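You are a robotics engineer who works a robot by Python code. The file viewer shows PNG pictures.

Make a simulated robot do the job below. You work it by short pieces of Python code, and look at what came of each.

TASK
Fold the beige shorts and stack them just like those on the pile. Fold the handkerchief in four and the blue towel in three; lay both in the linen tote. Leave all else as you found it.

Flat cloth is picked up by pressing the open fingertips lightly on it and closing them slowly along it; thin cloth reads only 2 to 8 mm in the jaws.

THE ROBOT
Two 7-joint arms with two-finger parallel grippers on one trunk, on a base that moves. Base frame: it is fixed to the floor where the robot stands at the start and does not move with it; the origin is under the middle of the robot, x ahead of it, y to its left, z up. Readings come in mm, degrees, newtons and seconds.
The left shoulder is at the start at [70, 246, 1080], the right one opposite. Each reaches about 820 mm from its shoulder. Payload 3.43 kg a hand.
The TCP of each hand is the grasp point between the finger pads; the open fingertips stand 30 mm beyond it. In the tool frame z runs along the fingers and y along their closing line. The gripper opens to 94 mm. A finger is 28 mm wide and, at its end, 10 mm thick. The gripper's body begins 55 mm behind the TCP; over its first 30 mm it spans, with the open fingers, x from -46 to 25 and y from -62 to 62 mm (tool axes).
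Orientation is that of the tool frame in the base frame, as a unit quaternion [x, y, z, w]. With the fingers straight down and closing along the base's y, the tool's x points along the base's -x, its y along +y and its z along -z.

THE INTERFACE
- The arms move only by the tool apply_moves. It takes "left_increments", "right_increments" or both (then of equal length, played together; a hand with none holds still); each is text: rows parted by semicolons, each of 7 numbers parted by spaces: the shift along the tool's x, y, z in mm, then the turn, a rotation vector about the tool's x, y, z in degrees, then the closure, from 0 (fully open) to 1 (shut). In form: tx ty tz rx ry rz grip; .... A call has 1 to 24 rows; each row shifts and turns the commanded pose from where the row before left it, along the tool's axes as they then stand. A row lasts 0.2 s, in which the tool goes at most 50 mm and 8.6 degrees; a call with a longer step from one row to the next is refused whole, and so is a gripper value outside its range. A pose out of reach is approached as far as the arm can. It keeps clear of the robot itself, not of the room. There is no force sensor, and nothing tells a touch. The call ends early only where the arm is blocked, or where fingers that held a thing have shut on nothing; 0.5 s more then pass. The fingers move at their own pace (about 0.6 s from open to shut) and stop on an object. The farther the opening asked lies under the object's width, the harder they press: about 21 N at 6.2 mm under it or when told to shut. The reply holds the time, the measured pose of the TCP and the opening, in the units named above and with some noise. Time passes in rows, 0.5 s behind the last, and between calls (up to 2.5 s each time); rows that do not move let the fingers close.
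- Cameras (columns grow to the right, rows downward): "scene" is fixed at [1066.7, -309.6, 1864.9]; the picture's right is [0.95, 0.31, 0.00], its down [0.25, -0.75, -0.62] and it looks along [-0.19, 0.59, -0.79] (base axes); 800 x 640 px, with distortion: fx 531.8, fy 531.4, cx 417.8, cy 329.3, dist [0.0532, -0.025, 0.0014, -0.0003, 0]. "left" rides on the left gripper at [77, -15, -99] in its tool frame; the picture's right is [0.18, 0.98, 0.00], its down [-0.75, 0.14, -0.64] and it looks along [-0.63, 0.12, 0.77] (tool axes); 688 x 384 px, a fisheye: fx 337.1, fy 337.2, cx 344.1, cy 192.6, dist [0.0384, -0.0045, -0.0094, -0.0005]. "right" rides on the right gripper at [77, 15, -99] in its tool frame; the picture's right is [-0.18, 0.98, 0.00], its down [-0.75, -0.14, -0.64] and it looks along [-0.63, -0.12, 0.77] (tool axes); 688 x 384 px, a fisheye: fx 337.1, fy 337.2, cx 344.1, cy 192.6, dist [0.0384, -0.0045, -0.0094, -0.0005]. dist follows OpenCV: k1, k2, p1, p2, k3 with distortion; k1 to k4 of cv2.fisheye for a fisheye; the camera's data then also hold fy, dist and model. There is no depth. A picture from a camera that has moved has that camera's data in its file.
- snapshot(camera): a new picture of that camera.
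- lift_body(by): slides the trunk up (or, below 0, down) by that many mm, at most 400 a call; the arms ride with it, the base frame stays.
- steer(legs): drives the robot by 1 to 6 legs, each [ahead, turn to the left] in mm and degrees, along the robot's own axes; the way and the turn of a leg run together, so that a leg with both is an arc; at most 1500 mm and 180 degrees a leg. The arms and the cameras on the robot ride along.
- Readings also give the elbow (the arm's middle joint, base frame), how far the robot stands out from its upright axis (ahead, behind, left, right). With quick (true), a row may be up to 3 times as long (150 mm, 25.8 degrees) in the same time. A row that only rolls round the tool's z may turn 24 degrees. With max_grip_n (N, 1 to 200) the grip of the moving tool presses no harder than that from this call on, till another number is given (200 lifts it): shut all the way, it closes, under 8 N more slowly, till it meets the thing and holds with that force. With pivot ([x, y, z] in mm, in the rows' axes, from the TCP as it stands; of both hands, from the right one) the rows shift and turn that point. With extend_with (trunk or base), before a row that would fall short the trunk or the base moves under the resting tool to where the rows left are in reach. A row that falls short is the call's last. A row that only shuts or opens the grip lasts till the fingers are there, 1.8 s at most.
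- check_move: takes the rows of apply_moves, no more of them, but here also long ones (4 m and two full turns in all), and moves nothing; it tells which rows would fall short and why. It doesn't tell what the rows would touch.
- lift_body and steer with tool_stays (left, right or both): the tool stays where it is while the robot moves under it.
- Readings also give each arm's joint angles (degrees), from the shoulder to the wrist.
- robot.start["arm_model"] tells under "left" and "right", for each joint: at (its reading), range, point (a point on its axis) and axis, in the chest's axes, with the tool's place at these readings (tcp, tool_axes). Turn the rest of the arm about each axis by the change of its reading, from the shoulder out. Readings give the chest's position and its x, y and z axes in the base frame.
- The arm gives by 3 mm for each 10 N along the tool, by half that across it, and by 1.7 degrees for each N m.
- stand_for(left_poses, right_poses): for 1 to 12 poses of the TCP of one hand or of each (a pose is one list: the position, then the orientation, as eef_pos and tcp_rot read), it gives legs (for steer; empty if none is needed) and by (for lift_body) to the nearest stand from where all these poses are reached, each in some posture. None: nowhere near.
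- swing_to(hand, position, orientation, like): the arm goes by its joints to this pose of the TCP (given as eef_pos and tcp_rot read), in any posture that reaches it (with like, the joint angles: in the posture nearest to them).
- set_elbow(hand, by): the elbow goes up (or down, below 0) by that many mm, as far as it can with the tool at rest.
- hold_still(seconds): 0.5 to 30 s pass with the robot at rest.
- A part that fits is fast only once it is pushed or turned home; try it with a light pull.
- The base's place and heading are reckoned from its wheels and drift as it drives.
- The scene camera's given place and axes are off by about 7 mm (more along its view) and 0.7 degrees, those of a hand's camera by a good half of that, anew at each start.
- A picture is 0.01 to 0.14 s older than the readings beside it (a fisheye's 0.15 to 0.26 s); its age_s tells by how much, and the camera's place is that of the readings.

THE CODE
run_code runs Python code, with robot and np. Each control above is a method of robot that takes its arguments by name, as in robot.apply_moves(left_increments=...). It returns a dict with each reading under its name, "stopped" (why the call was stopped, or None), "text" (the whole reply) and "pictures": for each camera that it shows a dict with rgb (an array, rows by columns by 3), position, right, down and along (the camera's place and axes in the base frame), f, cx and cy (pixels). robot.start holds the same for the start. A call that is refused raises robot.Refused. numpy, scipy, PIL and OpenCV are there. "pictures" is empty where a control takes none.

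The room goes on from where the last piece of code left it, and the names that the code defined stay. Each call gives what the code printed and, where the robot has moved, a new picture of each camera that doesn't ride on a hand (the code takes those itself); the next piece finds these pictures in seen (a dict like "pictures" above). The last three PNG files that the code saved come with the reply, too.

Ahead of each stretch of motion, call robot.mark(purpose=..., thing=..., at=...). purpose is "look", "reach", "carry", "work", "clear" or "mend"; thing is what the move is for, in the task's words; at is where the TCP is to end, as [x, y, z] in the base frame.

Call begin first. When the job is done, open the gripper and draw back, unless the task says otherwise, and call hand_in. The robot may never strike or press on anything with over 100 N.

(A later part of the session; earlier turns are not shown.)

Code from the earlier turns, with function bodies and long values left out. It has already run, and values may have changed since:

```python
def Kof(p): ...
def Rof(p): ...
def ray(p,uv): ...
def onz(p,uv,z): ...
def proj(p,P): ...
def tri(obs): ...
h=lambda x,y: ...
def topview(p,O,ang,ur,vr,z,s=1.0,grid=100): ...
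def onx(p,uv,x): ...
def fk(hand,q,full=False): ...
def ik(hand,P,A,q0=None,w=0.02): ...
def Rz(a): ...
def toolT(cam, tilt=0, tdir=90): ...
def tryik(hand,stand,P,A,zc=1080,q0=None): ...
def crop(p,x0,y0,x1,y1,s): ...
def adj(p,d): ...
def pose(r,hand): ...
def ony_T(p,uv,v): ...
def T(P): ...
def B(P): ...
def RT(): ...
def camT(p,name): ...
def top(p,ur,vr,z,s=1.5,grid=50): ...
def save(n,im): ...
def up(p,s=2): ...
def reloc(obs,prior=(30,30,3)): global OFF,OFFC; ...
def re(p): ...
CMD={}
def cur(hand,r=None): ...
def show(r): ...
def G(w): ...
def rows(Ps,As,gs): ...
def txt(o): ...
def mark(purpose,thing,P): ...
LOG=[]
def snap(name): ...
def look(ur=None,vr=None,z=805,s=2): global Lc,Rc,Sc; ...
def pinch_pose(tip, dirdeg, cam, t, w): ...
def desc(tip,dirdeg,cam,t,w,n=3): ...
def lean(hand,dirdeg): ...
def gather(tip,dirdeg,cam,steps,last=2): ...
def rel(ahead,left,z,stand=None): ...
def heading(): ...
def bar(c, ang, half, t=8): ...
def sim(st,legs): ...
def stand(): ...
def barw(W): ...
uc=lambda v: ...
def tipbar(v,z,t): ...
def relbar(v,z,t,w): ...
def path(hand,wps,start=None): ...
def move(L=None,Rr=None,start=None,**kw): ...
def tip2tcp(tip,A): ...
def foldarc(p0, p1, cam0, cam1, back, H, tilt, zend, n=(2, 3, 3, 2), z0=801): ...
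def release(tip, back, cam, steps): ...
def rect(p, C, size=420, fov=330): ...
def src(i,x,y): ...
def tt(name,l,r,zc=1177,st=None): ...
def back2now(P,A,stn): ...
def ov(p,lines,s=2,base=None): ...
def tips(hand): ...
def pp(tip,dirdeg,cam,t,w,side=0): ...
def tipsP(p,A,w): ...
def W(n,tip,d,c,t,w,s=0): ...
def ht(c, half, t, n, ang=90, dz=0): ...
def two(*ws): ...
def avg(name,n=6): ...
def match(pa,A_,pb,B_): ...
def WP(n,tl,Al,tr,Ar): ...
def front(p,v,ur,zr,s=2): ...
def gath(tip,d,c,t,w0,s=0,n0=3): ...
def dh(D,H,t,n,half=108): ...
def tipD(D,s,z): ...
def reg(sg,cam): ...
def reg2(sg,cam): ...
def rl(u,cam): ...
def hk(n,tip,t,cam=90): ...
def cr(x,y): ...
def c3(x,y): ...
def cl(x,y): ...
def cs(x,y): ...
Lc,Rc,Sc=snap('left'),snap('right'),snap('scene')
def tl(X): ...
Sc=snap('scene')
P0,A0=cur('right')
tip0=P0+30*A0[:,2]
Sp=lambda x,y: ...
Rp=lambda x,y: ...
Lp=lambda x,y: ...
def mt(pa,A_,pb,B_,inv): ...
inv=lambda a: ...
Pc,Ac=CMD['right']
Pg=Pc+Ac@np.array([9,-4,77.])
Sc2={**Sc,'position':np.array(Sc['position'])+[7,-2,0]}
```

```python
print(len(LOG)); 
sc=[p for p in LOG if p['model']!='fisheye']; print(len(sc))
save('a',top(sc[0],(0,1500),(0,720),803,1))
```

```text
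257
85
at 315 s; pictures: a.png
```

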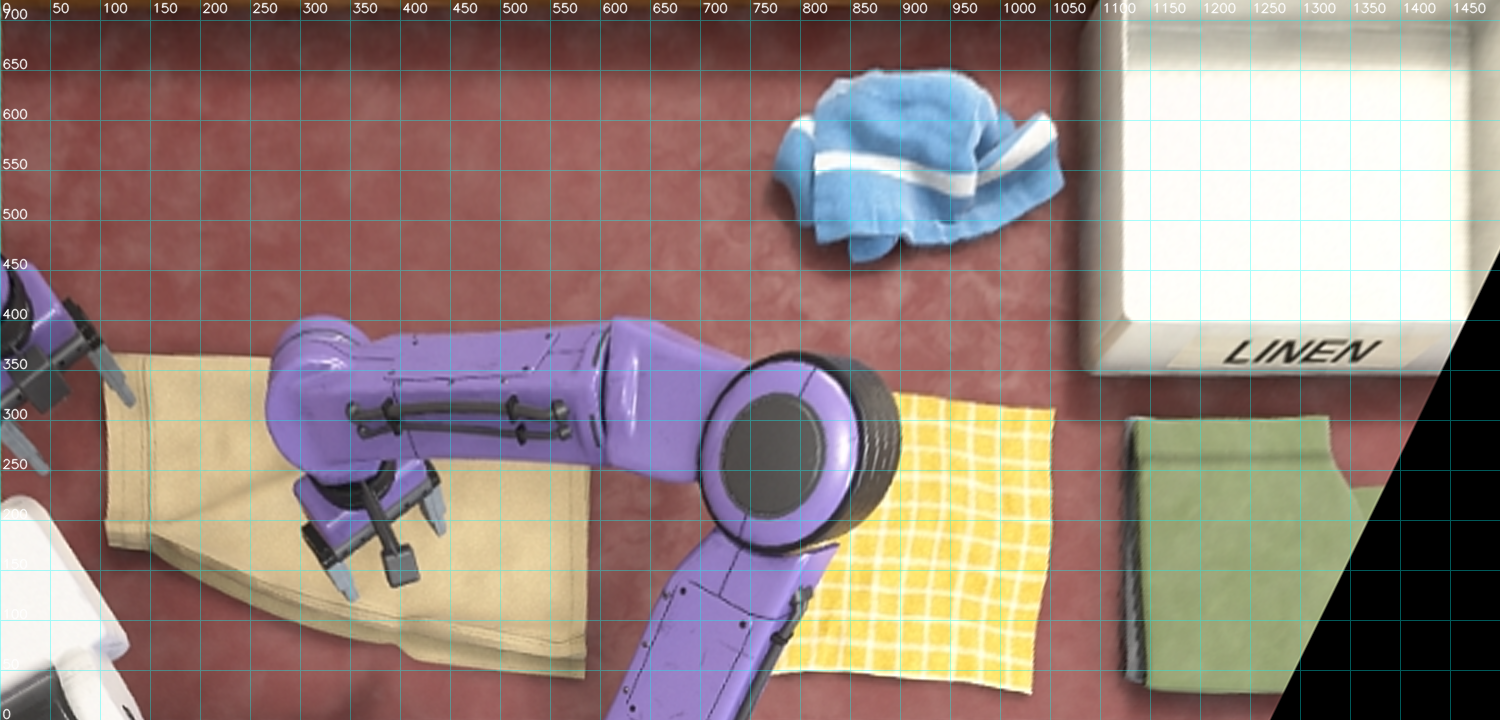

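```python
Pc,Ac=CMD['right']; tr0=Pc+30*Ac[:,2]; print(tr0)
ws=[WP(7,(745,385,1160),toolT(290,0,0),(870,375,1000),toolT(-12,52,168)),
    WP(7,(735,340,1145),toolT(235,0,0),(925,330,1060),toolT(-6,26,174)),
    WP(8,(722,300,1125),toolT(180,0,0),(957,300,1125),toolT(0,0,0))]
Lw,Rw=two(*ws)
for a,b in zip(Lw,Rw): print(np.linalg.norm(a[1]+30*a[2][:,2]-b[1]-30*b[2][:,2]))
mark('mend','handkerchief',Rw[-1][1])
r=move(Lw,Rw,start='cmd')
```

```text
[802.1 413.5 976.9]
203.28551350256126
208.38665984174708
235.0
t 319.6 stopped None base [936.9 -26.9] 98.7 chest z 1159.7
  left [ 722.9  299.  1155.5] z-axis [0.0, 0.0, -1.0] cam 180 w 1.9 q [132, 54, 80, 123, -15, -120, 12] elb [ 448.  115. 1285.]
  right [ 958.1  299.3 1155.6] z-axis [-0.0, 0.0, -1.0] cam 0 w 1.9 q [162, 28, 56, 121, -5, -88, 9] elb [1269.  189. 1411.]
  err left [ 0.9 -1.   0.5] 0.3
  err right [ 1.1 -0.7  0.6] 0.3
at 320 s; pictures: scene
```

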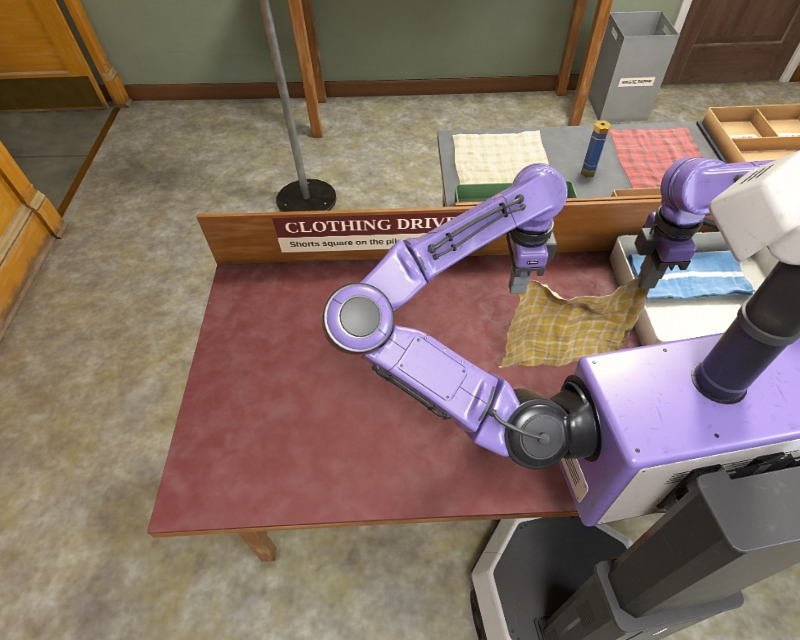

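```python
look()
Sc2={**Sc,'position':np.array(Sc['position'])+[7,-2,0]}
save('b',crop(Sc,480,250,680,390,6)); save('c',front(Sc2,300,(650,1030),(800,1200)))
```

```text
at 321 s; pictures: a.png, b.png, c.png
```

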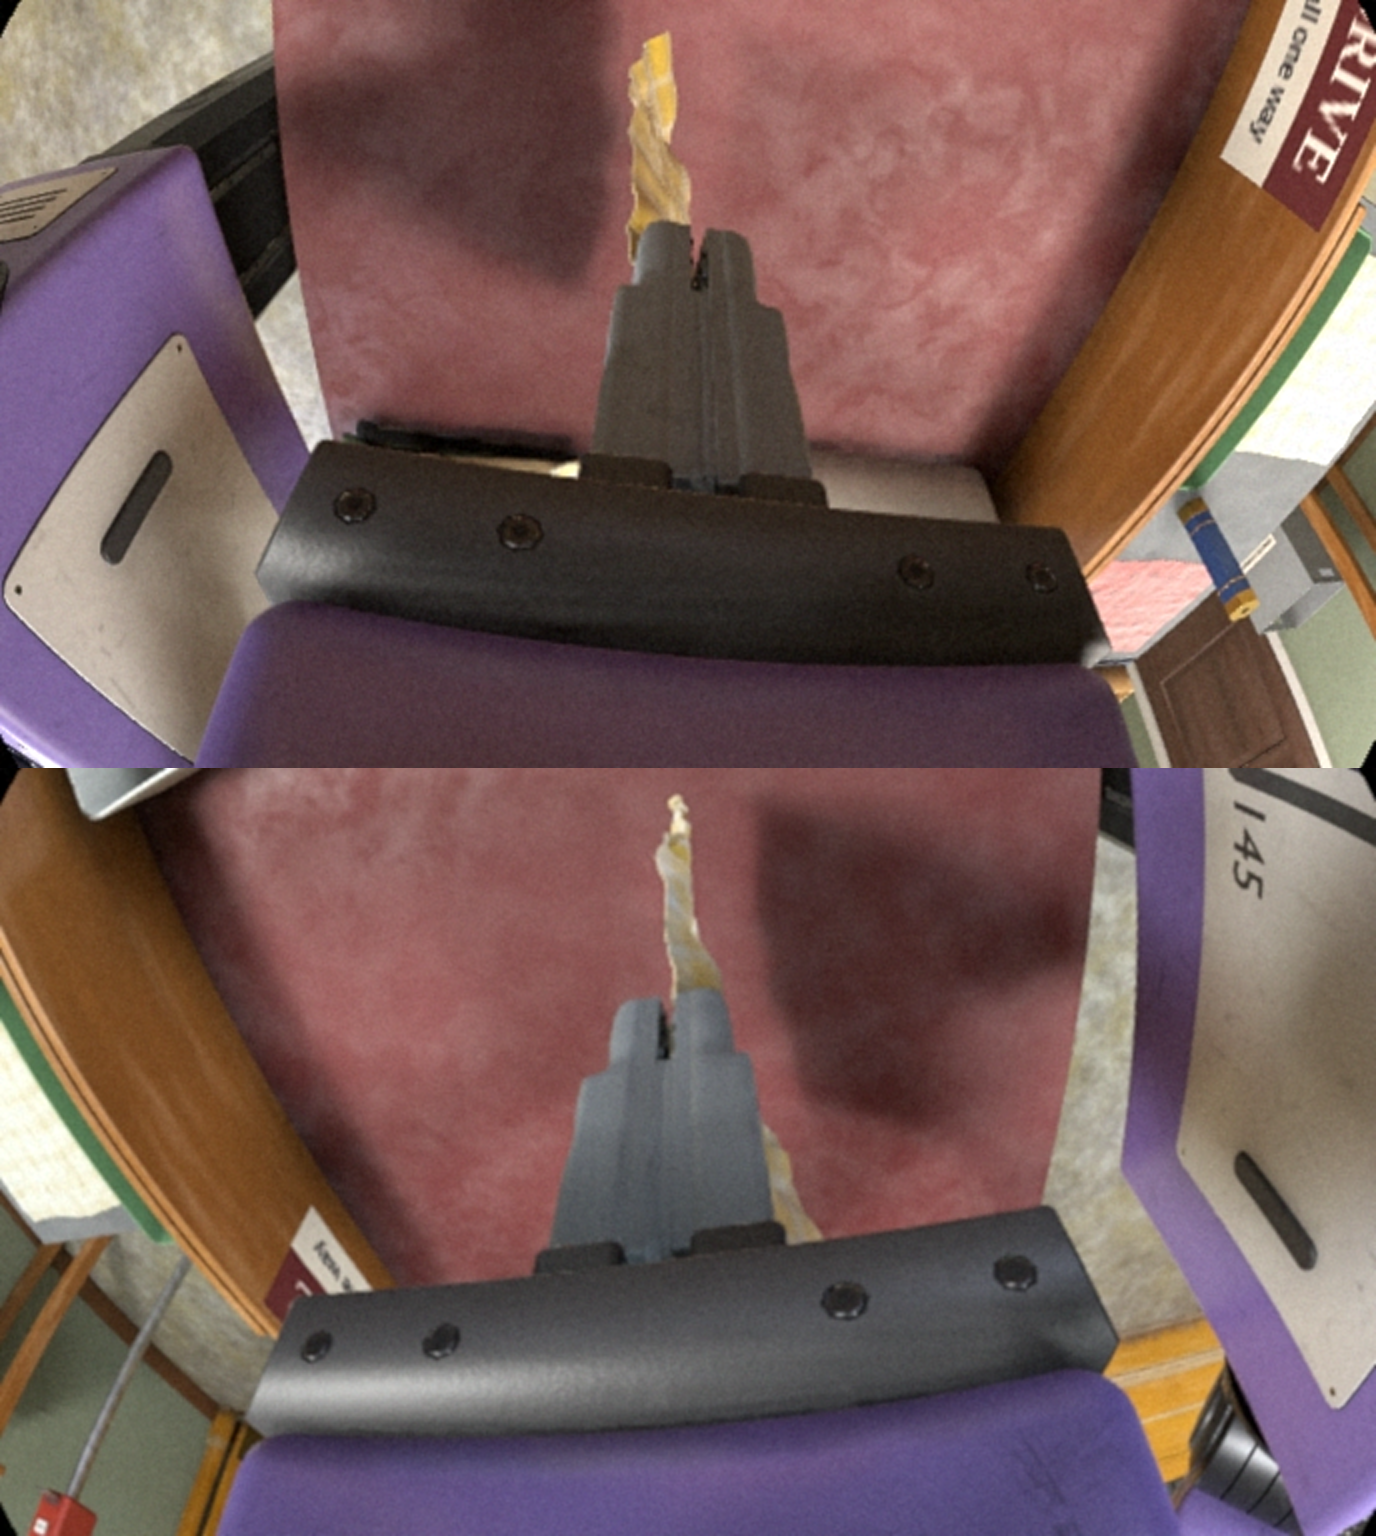

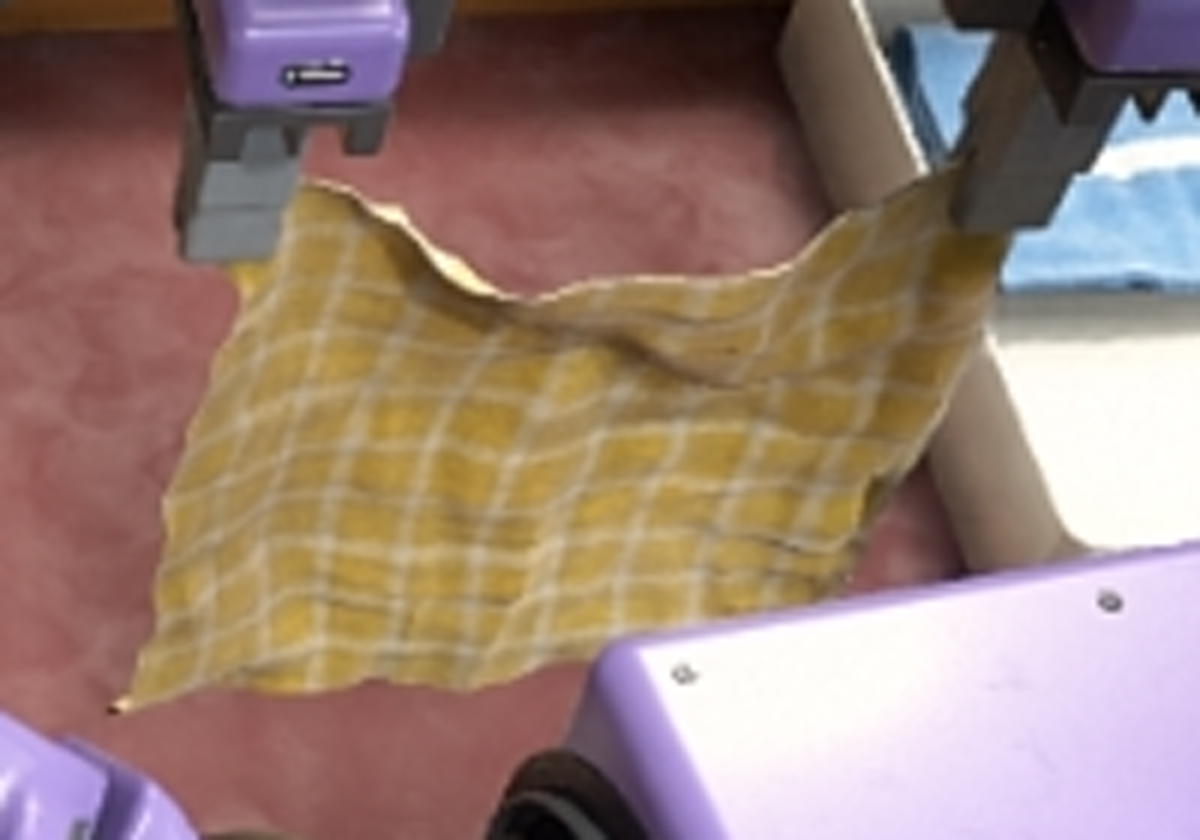

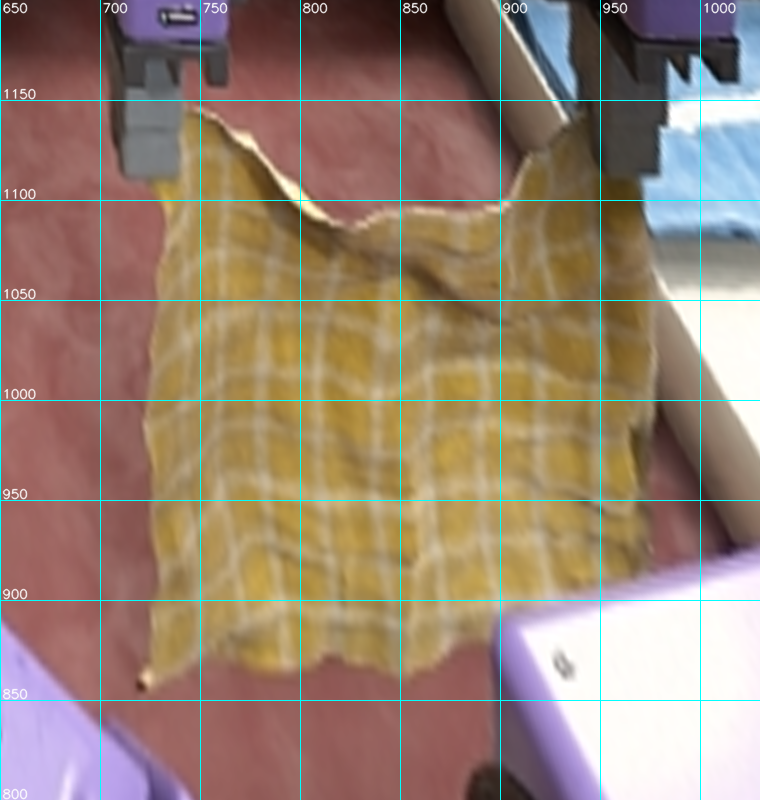

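```python
uc=838
ws=[ht((uc,304,1072),122,0,3),ht((uc,330,1025),123,-2,2),ht((uc,400,962),124,-5,3),ht((uc,470,912),124,-8,3),ht((uc,555,878),124,-10,4)]
Lw,Rw=two(*ws)
mark('work','handkerchief',Rw[-1][1])
r=move(Lw,Rw,start='cmd')
look((650,1050),(230,630),803,2)
```

```text
t 325.1 stopped None base [936.9 -26.9] 98.7 chest z 1160.5
  left [715.4 559.1 908.6] z-axis [-0.0, -0.17, -0.99] cam -180 w 1.9 q [90, 15, 77, 50, -44, -107, -30] elb [ 599.  281. 1151.]
  right [962.4 559.3 908. ] z-axis [0.0, -0.17, -0.99] cam 0 w 1.9 q [106, 13, 49, 64, -25, -86, -21] elb [1173.  362. 1220.]
  err left [ 1.4 -1.1  1.1] 0.4
  err right [ 0.4 -0.9  0.5] 0.2
at 325 s; pictures: scene, a.png, b.png
```

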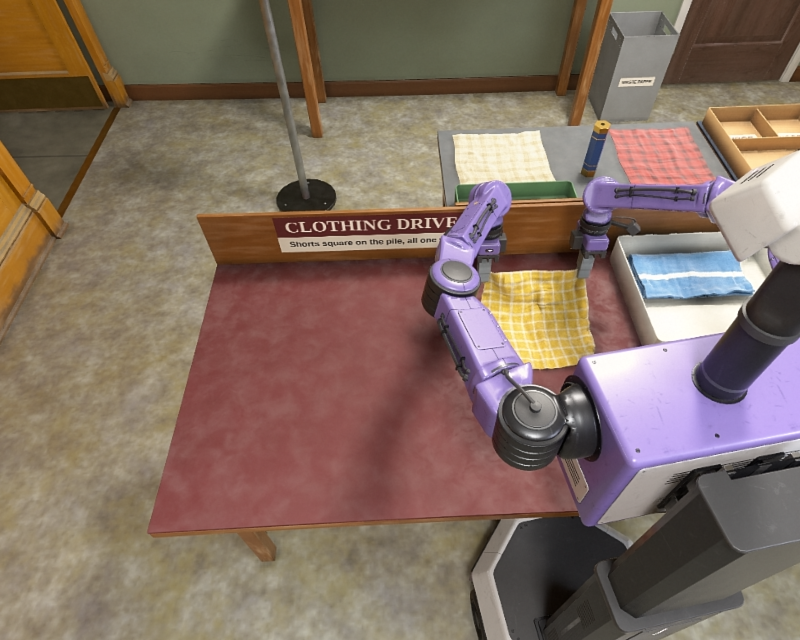

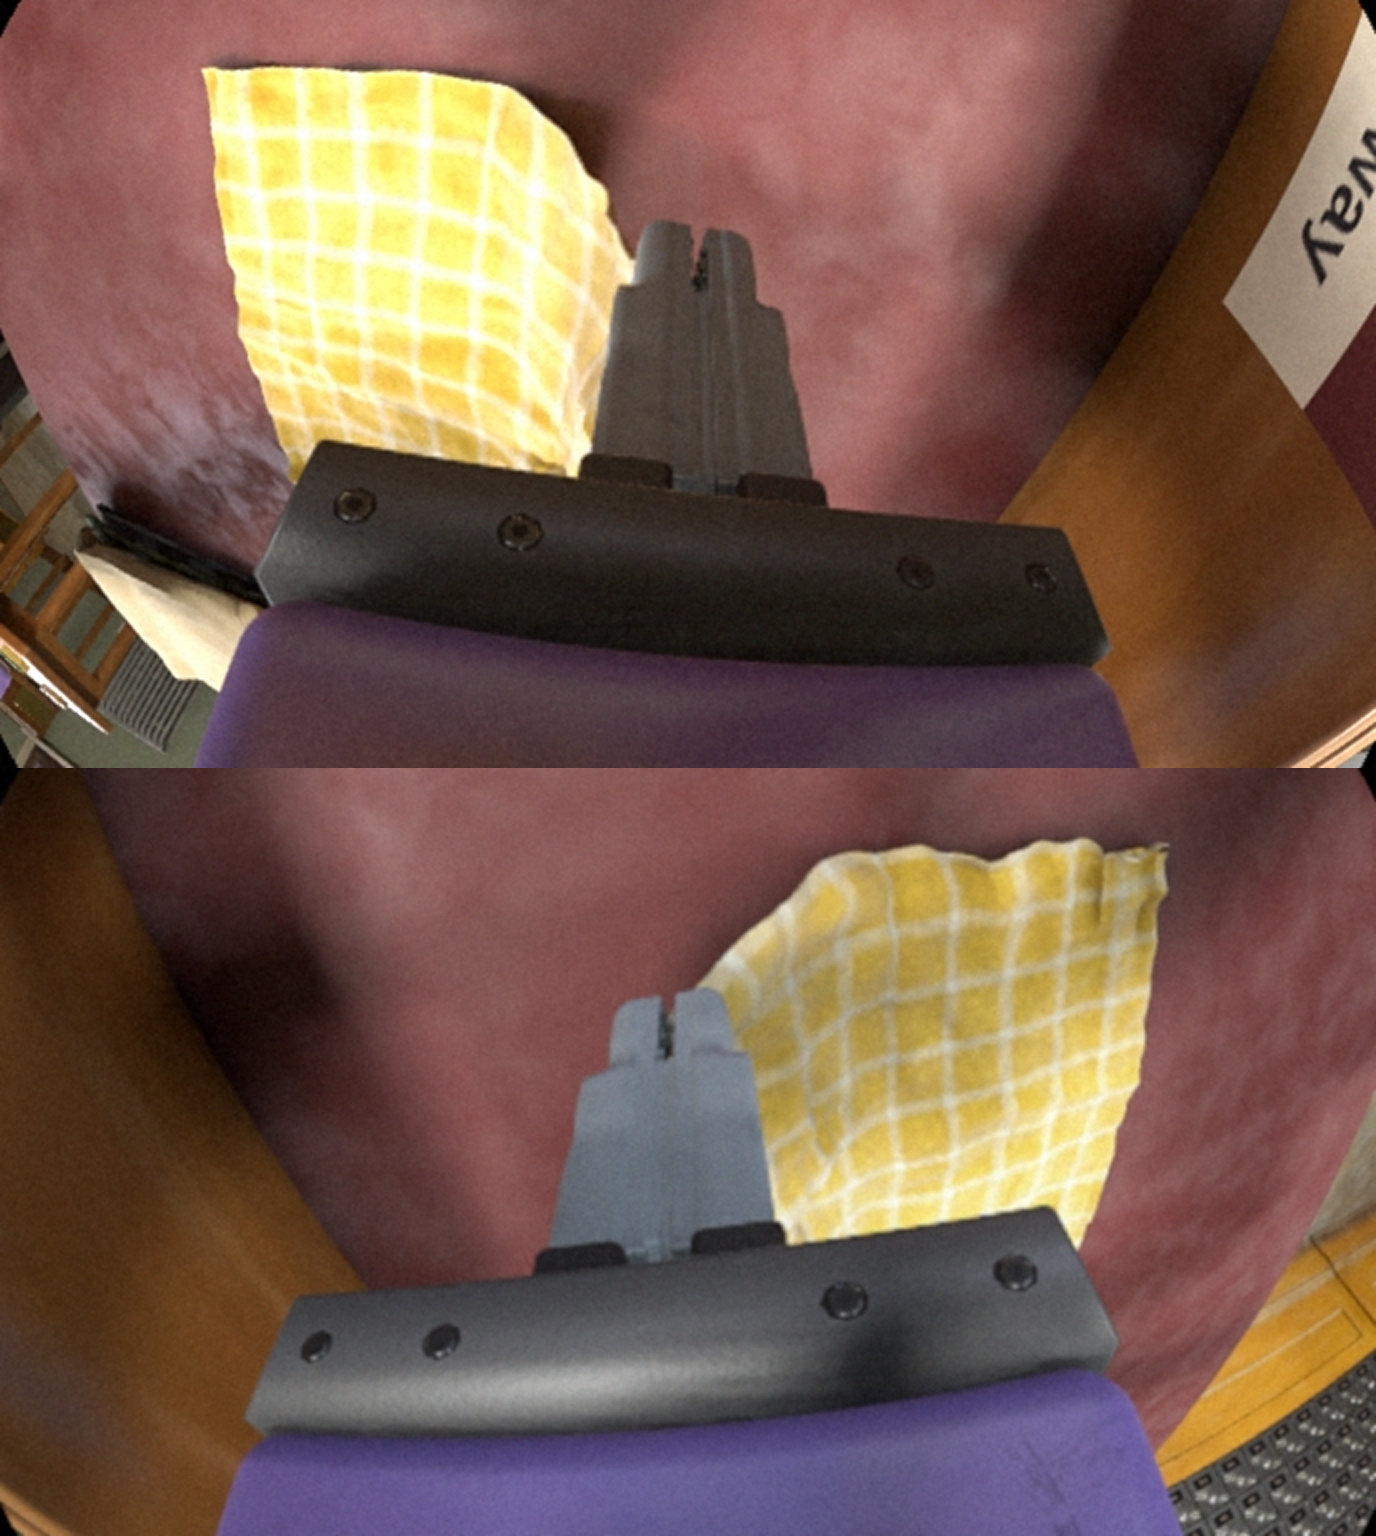

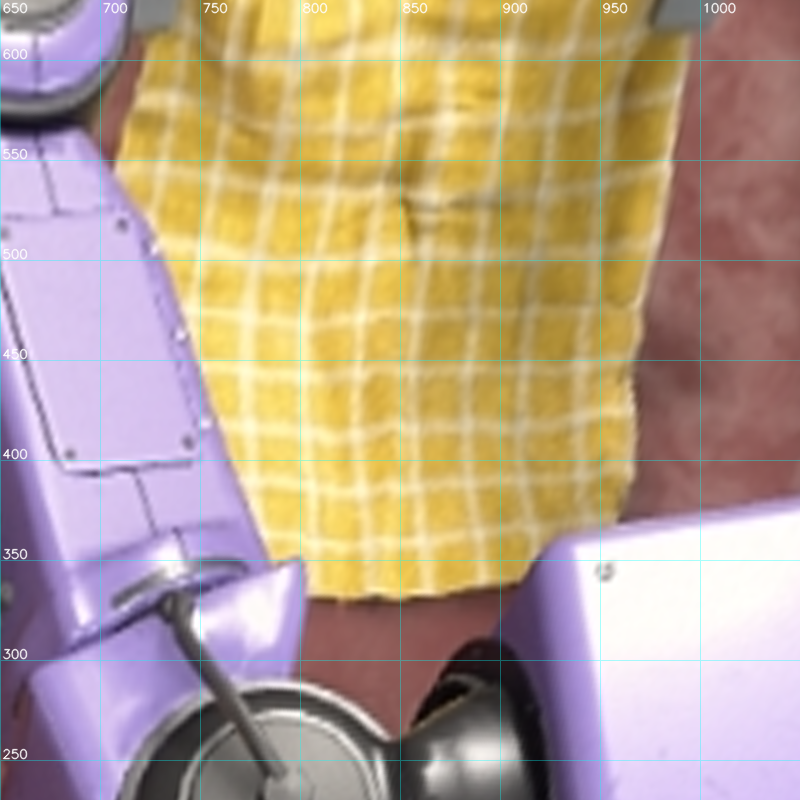

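```python
save('a',np.hstack([top(Lc,(660,1020),(280,600),803,2),top(Rc,(660,1020),(280,600),803,2)]))
print(onz(Lc,[(203/2,69/2),(400/2,70/2),(500/2,85/2),(240/2,330/2),(293/2,480/2)],803))
print(onz(Rc,[(1168/2,(845-768)/2),(1080/2,(840-768)/2),(920/2,(845-768)/2),(1140/2,(1080-768)/2),(1083/2,(1240-768)/2)],803))
save('b',crop(Sc,470,240,620,380,7))
```

```text
[[708.  335.4 803. ]
 [702.  435.2 803. ]
 [702.6 474.2 803. ]
 [844.3 327.9 803. ]
 [957.2 334.2 803. ]]
[[967.3 336.  803. ]
 [972.3 385.9 803. ]
 [977.5 455.6 803. ]
 [846.4 326.9 803. ]
 [731.4 335.7 803. ]]
at 325 s; pictures: a.png, b.png
```

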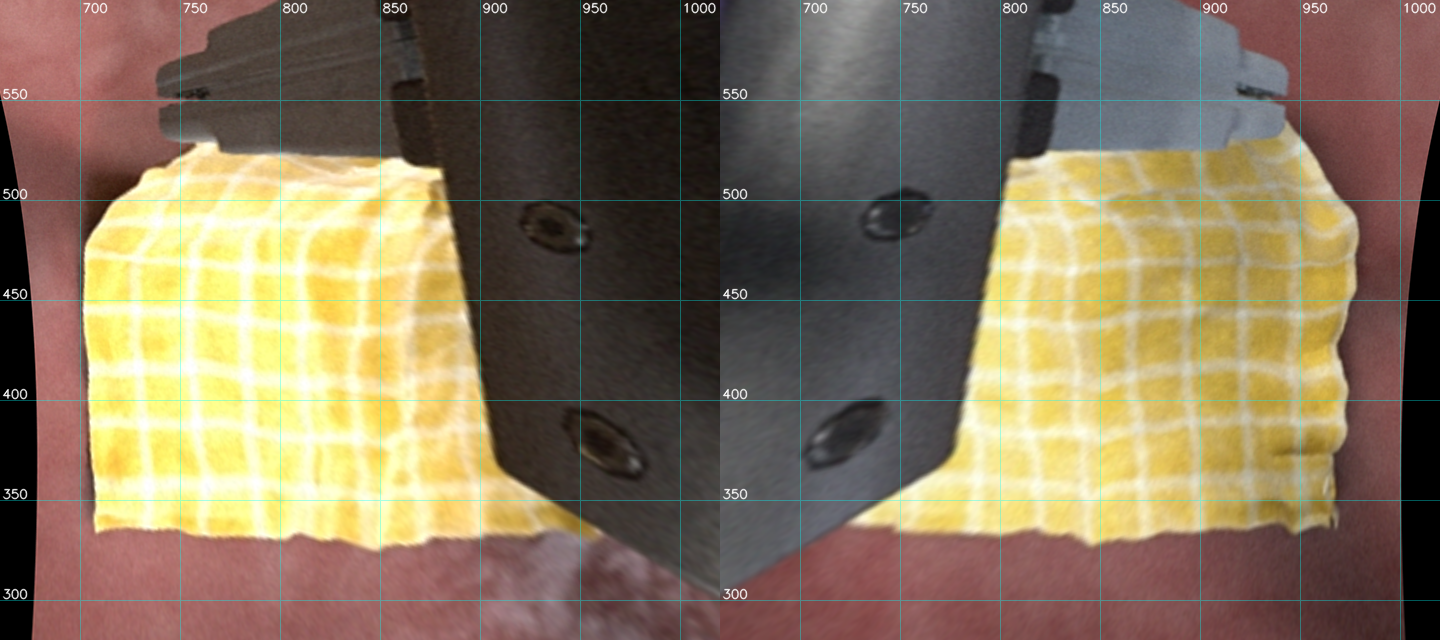

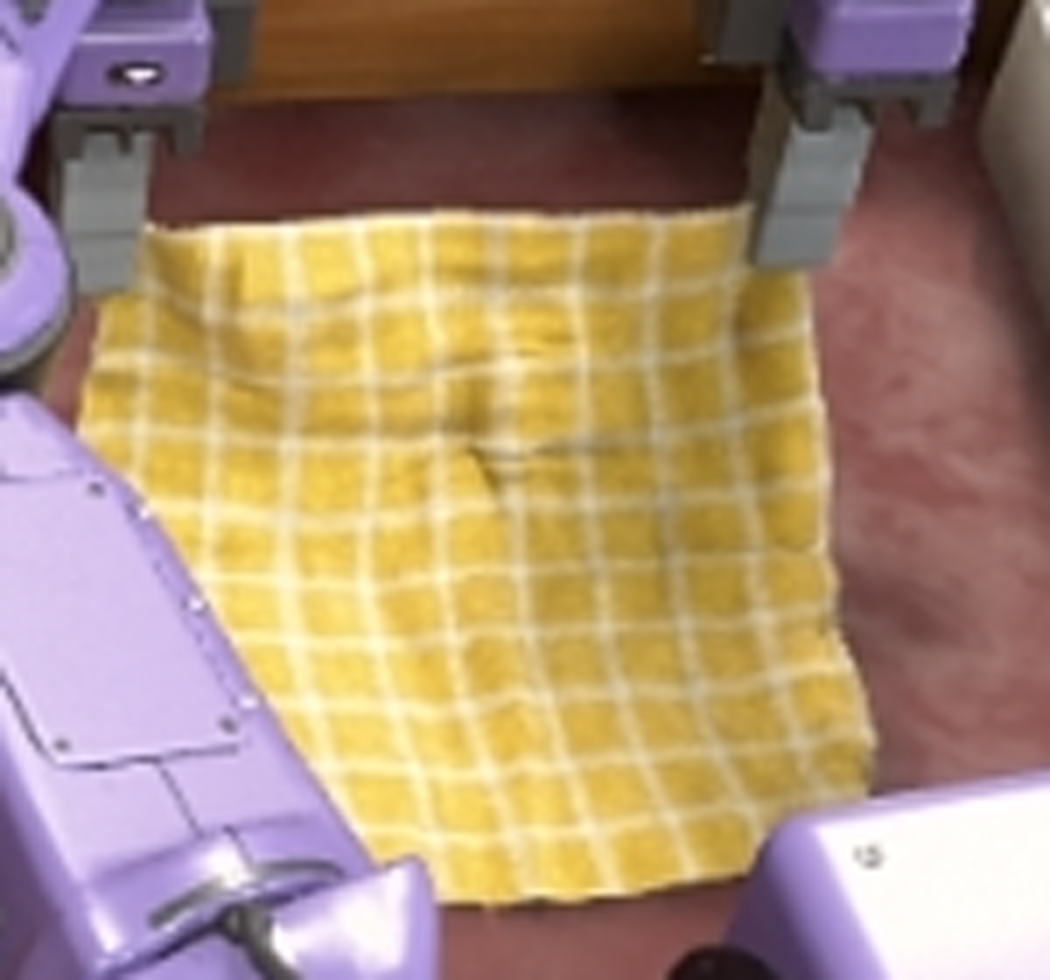

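```python
uc=835
ws=[ht((837,520,895),124,-3,2),ht((836,470,909),124,5,3),ht((uc,420,896),124,13,3),ht((uc,382,860),124,20,3),ht((uc,361,826),124,24,2),ht((uc,354,810),124,25,2)]
Lw,Rw=two(*ws)
mark('work','handkerchief',Rw[-1][1])
r=move(Lw,Rw,start='cmd')
look()
save('b',np.hstack([top(Lc,(660,1020),(280,600),803,2),top(Rc,(660,1020),(280,600),803,2)]))
```

```text
t 328.7 stopped None base [936.9 -26.9] 98.7 chest z 1159.8
  left [712.  341.  838.5] z-axis [0.01, 0.42, -0.91] cam 180 w 1.9 q [85, 60, 64, 135, -119, -76, 12] elb [ 426.  132. 1132.]
  right [958.9 341.1 837.5] z-axis [0.0, 0.42, -0.91] cam 0 w 1.9 q [127, -6, 35, 130, -106, -50, 73] elb [1091.  310. 1314.]
  err left [ 1.  -0.3  1.3] 0.3
  err right [-0.1 -0.2  0.3] 0.3
at 329 s; pictures: scene, a.png, b.png
```

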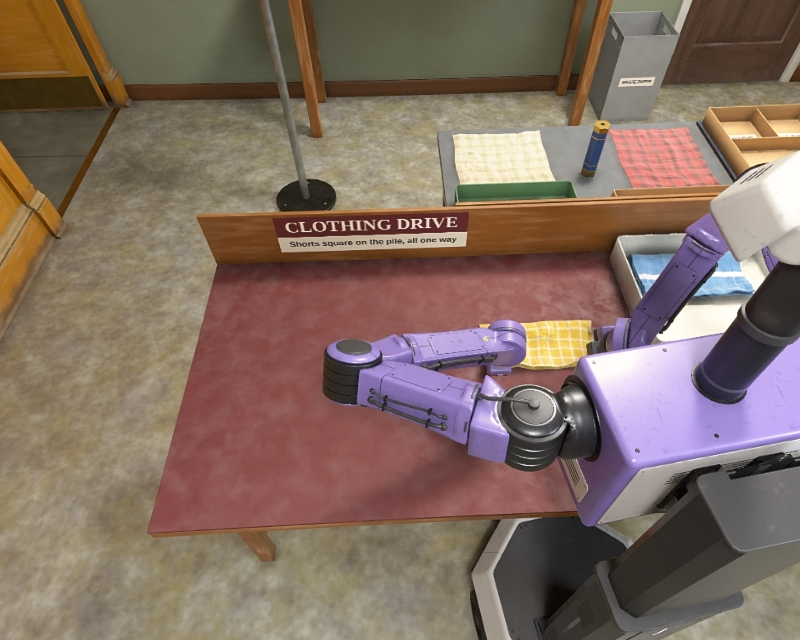

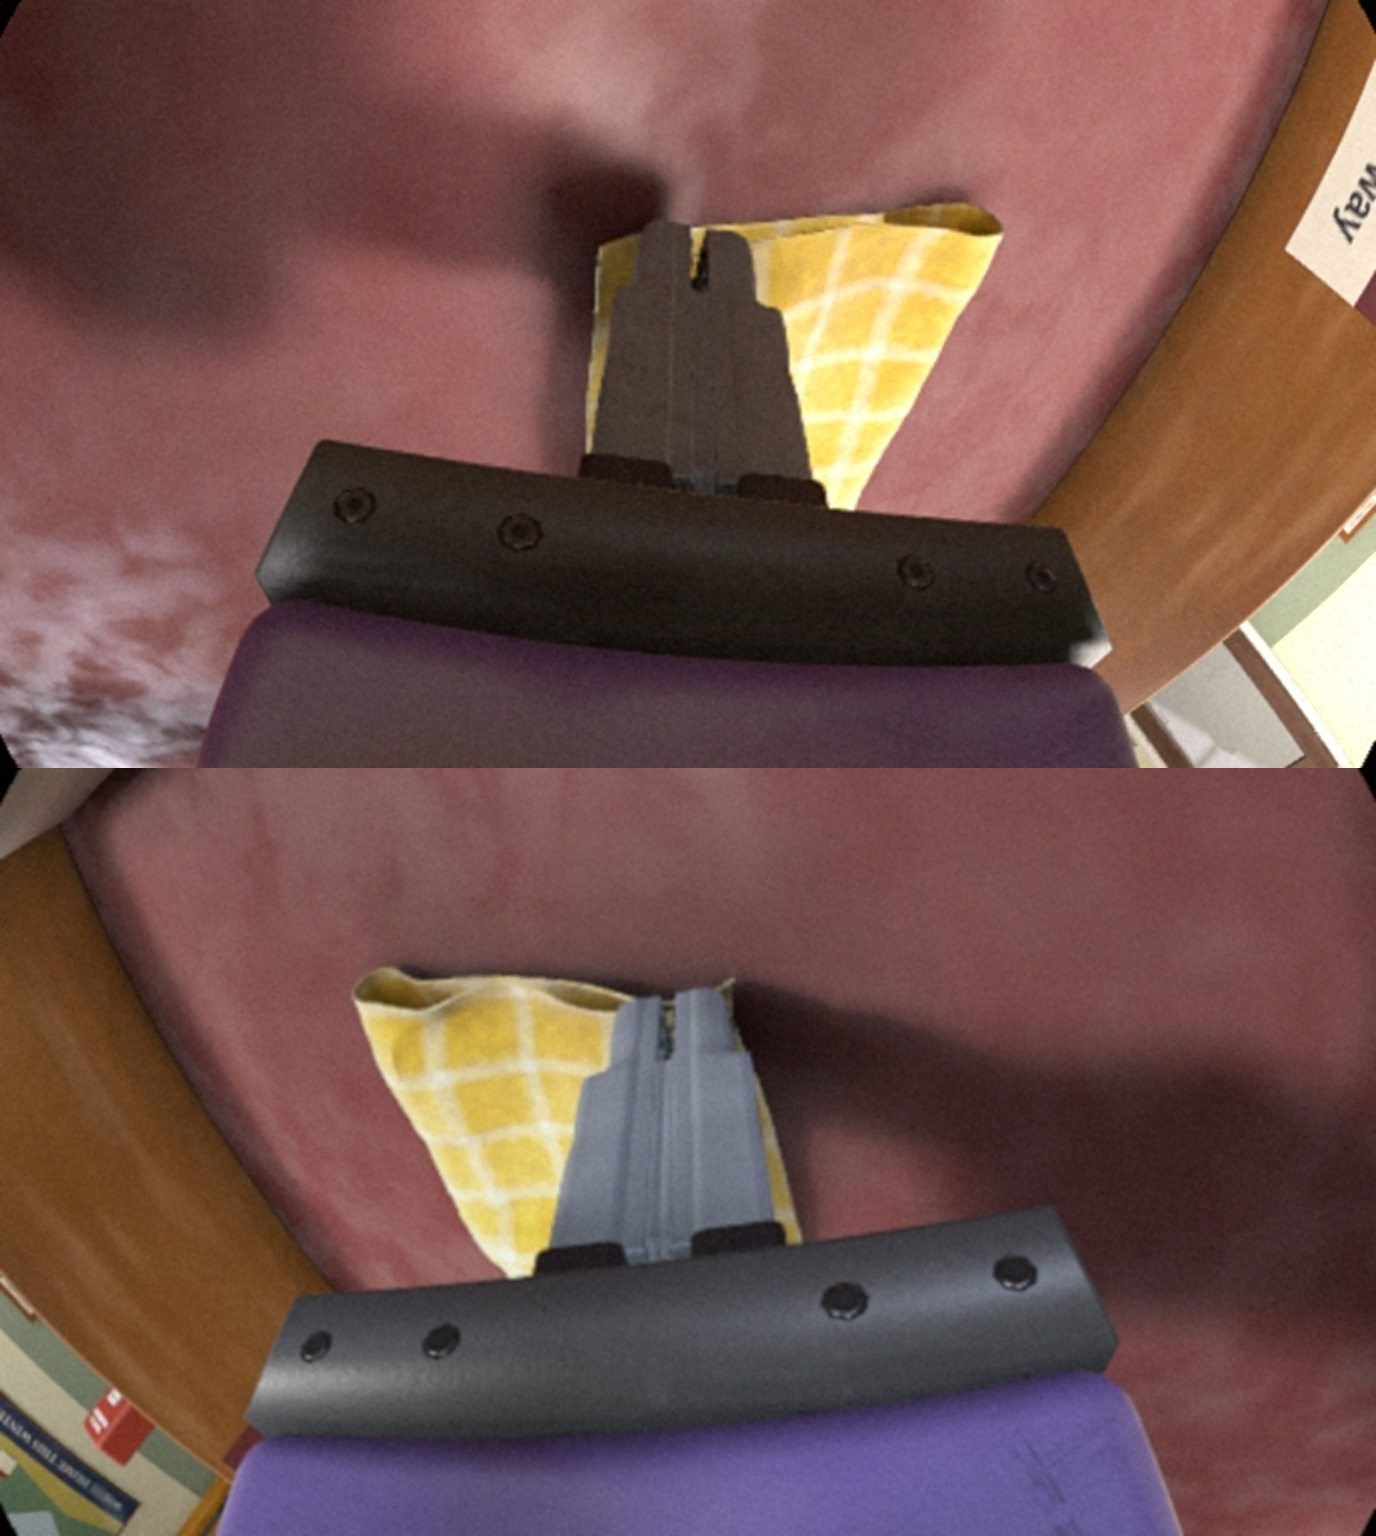

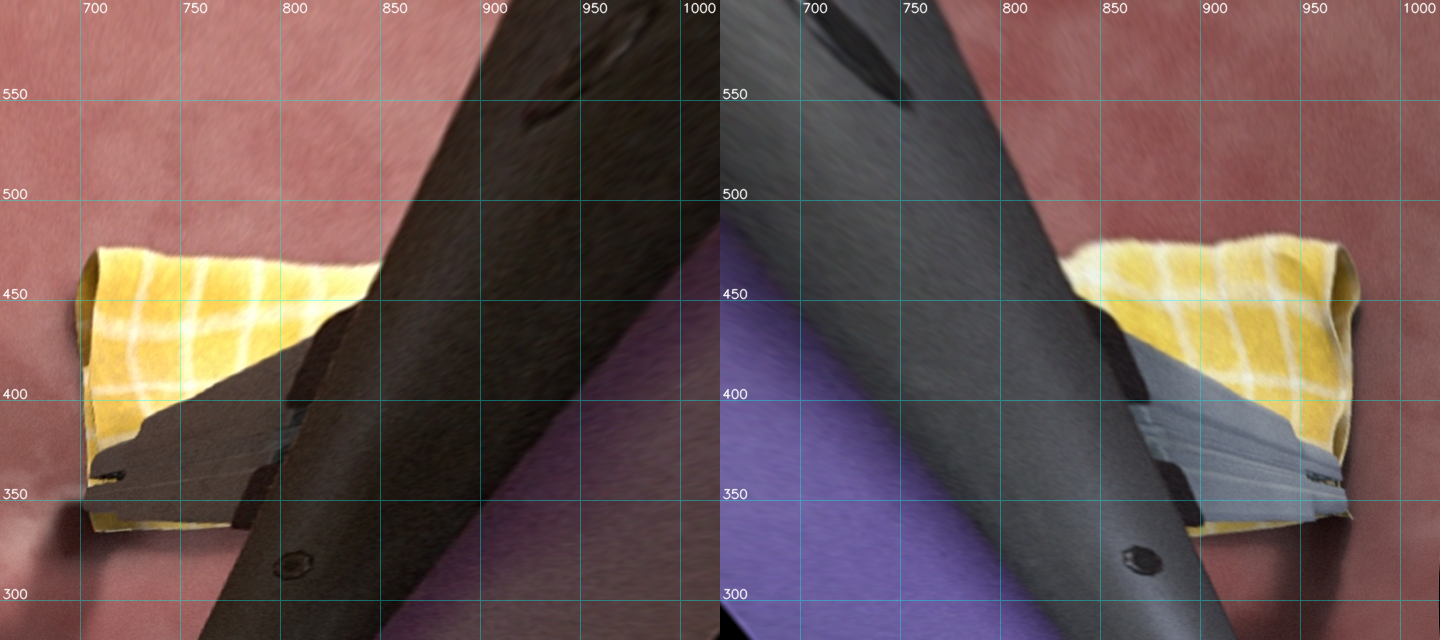

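```python
def bar(u,vc,z,t,half=51,sd=-3,w=0,d=0):
    # inner fingertips at u; lean t toward direction d (0=+u,180=-u)
    o=[]
    for s,cam in((1,90),(-1,270)):
        p,A=pp(np.array([u,vc+s*half,z]),d,cam,t,w,sd); o.append((p+30*A[:,2],A))
    return o
QQ={'left':np.array([85,60,64,135,-119,-76,12.]),'right':np.array([127,-6,35,130,-106,-50,73.])}
stn=stand()
for nm,b in(('gather',bar(735,402,800,4,w=45)),('top',bar(840,402,900,0)),('end',bar(946,402,812,25,d=180)),('regrip',bar(937,402,802,4,w=48,d=180)),('lift',bar(937,402,1040,0))):
    tt(nm,*b,1160,stn)
for st in[(964,-25,75),(964,-25,68),(1000,-20,70)]:
  print(st)
  for nm,b in(('over',bar(1300,432,1040,15)),('touch',bar(1320,432,925,20)),('mid',bar(1270,432,850,20)),('end',bar(1200,432,812,22))):
    tt(nm,*b,1160,st)
```

```text
gather     l [76, 39, 86, 91, -69, -91, -109] e0.0 el[489, 213, 1098]  r [89, -20, 64, 65, -58, -84, 117] e0.0 el[1008, 320, 1145]
top        l [90, 21, 84, 89, -55, -103, -88] e0.0 el[567, 272, 1157]  r [107, 11, 69, 107, -58, -82, 124] e0.0 el[1155, 360, 1234]
end        l [70, -20, 89, 46, -70, -131, -74] e1.3 el[771, 268, 1071]  r [90, 51, 61, 128, -100, -50, 106] e0.0 el[1345, 312, 1147]
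regrip     l [66, -6, 97, 63, -78, -113, -83] e0.0 el[702, 272, 1046]  r [97, 34, 57, 123, -86, -70, 119] e0.0 el[1273, 351, 1176]
lift       l [95, 2, 101, 74, -39, -129, -69] e0.0 el[657, 293, 1191]  r [126, 33, 74, 121, -36, -96, 119] e0.0 el[1269, 312, 1304]
(964, -25, 75)
over       l [100, -20, 90, 31, -44, -97, -85] e15.5 el[934, 322, 1207]  r [122, 48, 70, 111, -43, -116, 83] e0.0 el[1457, 111, 1265]
touch      l [86, -20, 90, 32, -59, -81, -93] e13.1 el[935, 326, 1144]  r [109, 48, 64, 114, -65, -106, 83] e0.0 el[1463, 129, 1217]
mid        l [80, -11, 86, 42, -63, -75, -94] e0.0 el[897, 349, 1110]  r [99, 38, 62, 111, -74, -99, 90] e0.0 el[1435, 174, 1187]
end        l [78, 7, 83, 65, -69, -67, -91] e0.0 el[811, 382, 1094]  r [94, 23, 62, 105, -74, -99, 100] e0.0 el[1379, 223, 1168]
(964, -25, 68)
over       l [99, -10, 92, 38, -46, -102, -78] e0.0 el[940, 358, 1206]  r [115, 37, 76, 104, -45, -116, 80] e0.0 el[1445, 101, 1260]
touch      l [88, -9, 88, 42, -57, -82, -87] e0.0 el[935, 365, 1148]  r [103, 37, 71, 106, -65, -107, 80] e0.0 el[1451, 116, 1207]
mid        l [82, 4, 83, 58, -65, -72, -86] e0.0 el[880, 394, 1117]  r [95, 28, 68, 103, -73, -102, 86] e0.0 el[1424, 153, 1171]
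end        l [79, 19, 81, 76, -72, -64, -86] e0.0 el[804, 414, 1103]  r [91, 15, 66, 97, -74, -102, 95] e0.0 el[1371, 195, 1151]
(1000, -20, 70)
over       l [101, -3, 90, 52, -44, -99, -75] e0.0 el[929, 381, 1213]  r [116, 36, 76, 107, -42, -117, 87] e0.0 el[1473, 125, 1264]
touch      l [89, -2, 86, 55, -58, -80, -83] e0.0 el[927, 388, 1153]  r [104, 36, 70, 110, -63, -109, 87] e0.0 el[1478, 141, 1211]
mid        l [83, 9, 82, 67, -66, -71, -84] e0.0 el[878, 405, 1121]  r [95, 26, 68, 106, -72, -103, 93] e0.0 el[1446, 180, 1174]
end        l [80, 23, 80, 82, -73, -63, -86] e0.0 el[804, 415, 1105]  r [91, 12, 66, 98, -72, -104, 101] e0.0 el[1387, 221, 1151]
at 329 s; pictures: none, as the robot has not moved
```

```python
def chain(Lw,Rw):
    a={}
    for hand,w in(('left',Lw),('right',Rw)):
        p,A=CMD[hand]; Ps=[p];As=[A]
        for x in w:
            Ps.append(Ps[-1] if x[1] is None else np.array(x[1],float)); As.append(As[-1] if x[2] is None else x[2])
        a[hand+'_increments']=txt(rows(np.array(Ps),np.array(As),np.ones(len(Ps))*.5))
    print(robot.check_move(**a)['text'])
def BW(n,u,vc,z,t,w,d=0,half=51,sd=-3,du=0):
    return (n,*pp(np.array([u+du,vc+half,z]),d,90,t,w,sd),w),(n,*pp(np.array([u-du,vc-half,z]),d,270,t,w,sd),w)
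def RL(n,v,z,t,w): return W(n,np.array([711.,v,z]),90,180,t,w),W(n,np.array([959.,v,z]),90,0,t,w)
rel_=[RL(2,356,813,22,14),RL(2,356,819,16,30),RL(2,350,850,10,34)]
mid=(W(6,np.array([730.,415,885]),45,135,4,45),W(6,np.array([860.,360,890]),45,315,4,45))
ws=rel_+[mid,BW(7,735,402,865,4,45),BW(1,735,402,800,4,45),BW(1,735,402,800,6,0),BW(1,775,402,870,0,0),BW(1,840,402,900,0,0),BW(1,910,402,870,12,0,180),BW(1,946,402,812,20,0,180),BW(1,937,402,802,4,48,180),BW(1,937,402,1040,0,0,180)]
chain(*two(*ws))
```

```text
every row is in reach
at 329 s; pictures: scene
```

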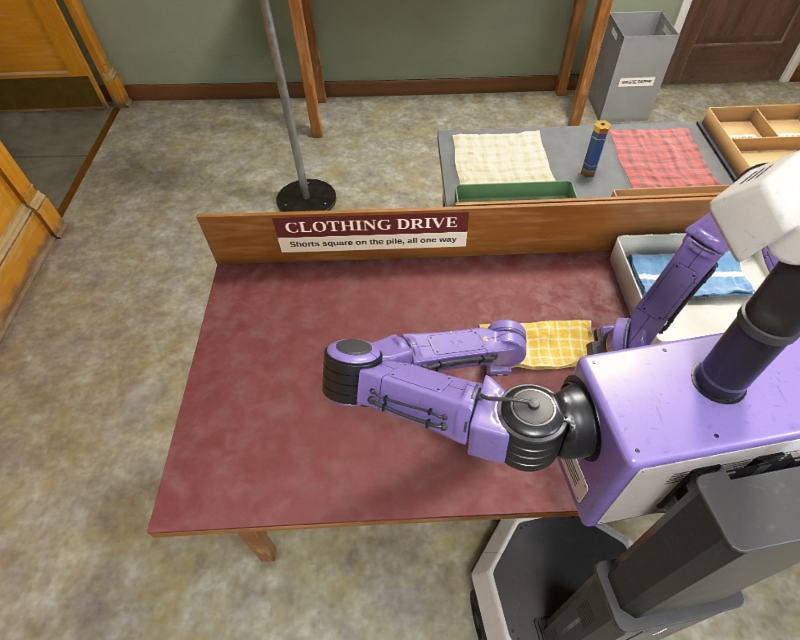

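```python
Lw,Rw=two(*rel_)
mark('clear','handkerchief',Rw[-1][1])
r=move(Lw,Rw,start='cmd')
look()
save('b',np.hstack([top(Lc,(660,1020),(280,600),803,2),top(Rc,(660,1020),(280,600),803,2)]))
```

```text
t 330.6 stopped None base [936.9 -26.9] 98.7 chest z 1159.8
  left [712.5 327.2 877.4] z-axis [-0.0, 0.17, -0.98] cam -180 w 33.8 q [95, 58, 66, 133, -88, -84, 4] elb [ 430.  142. 1162.]
  right [959.4 327.6 876.9] z-axis [-0.01, 0.18, -0.98] cam 0 w 33.8 q [134, 5, 38, 130, -77, -40, 36] elb [1144.  300. 1345.]
  err left [ 1.5 -0.8  0.8] 0.0
  err right [ 0.4 -0.4  0.3] 0.4
at 331 s; pictures: scene, a.png, b.png
```

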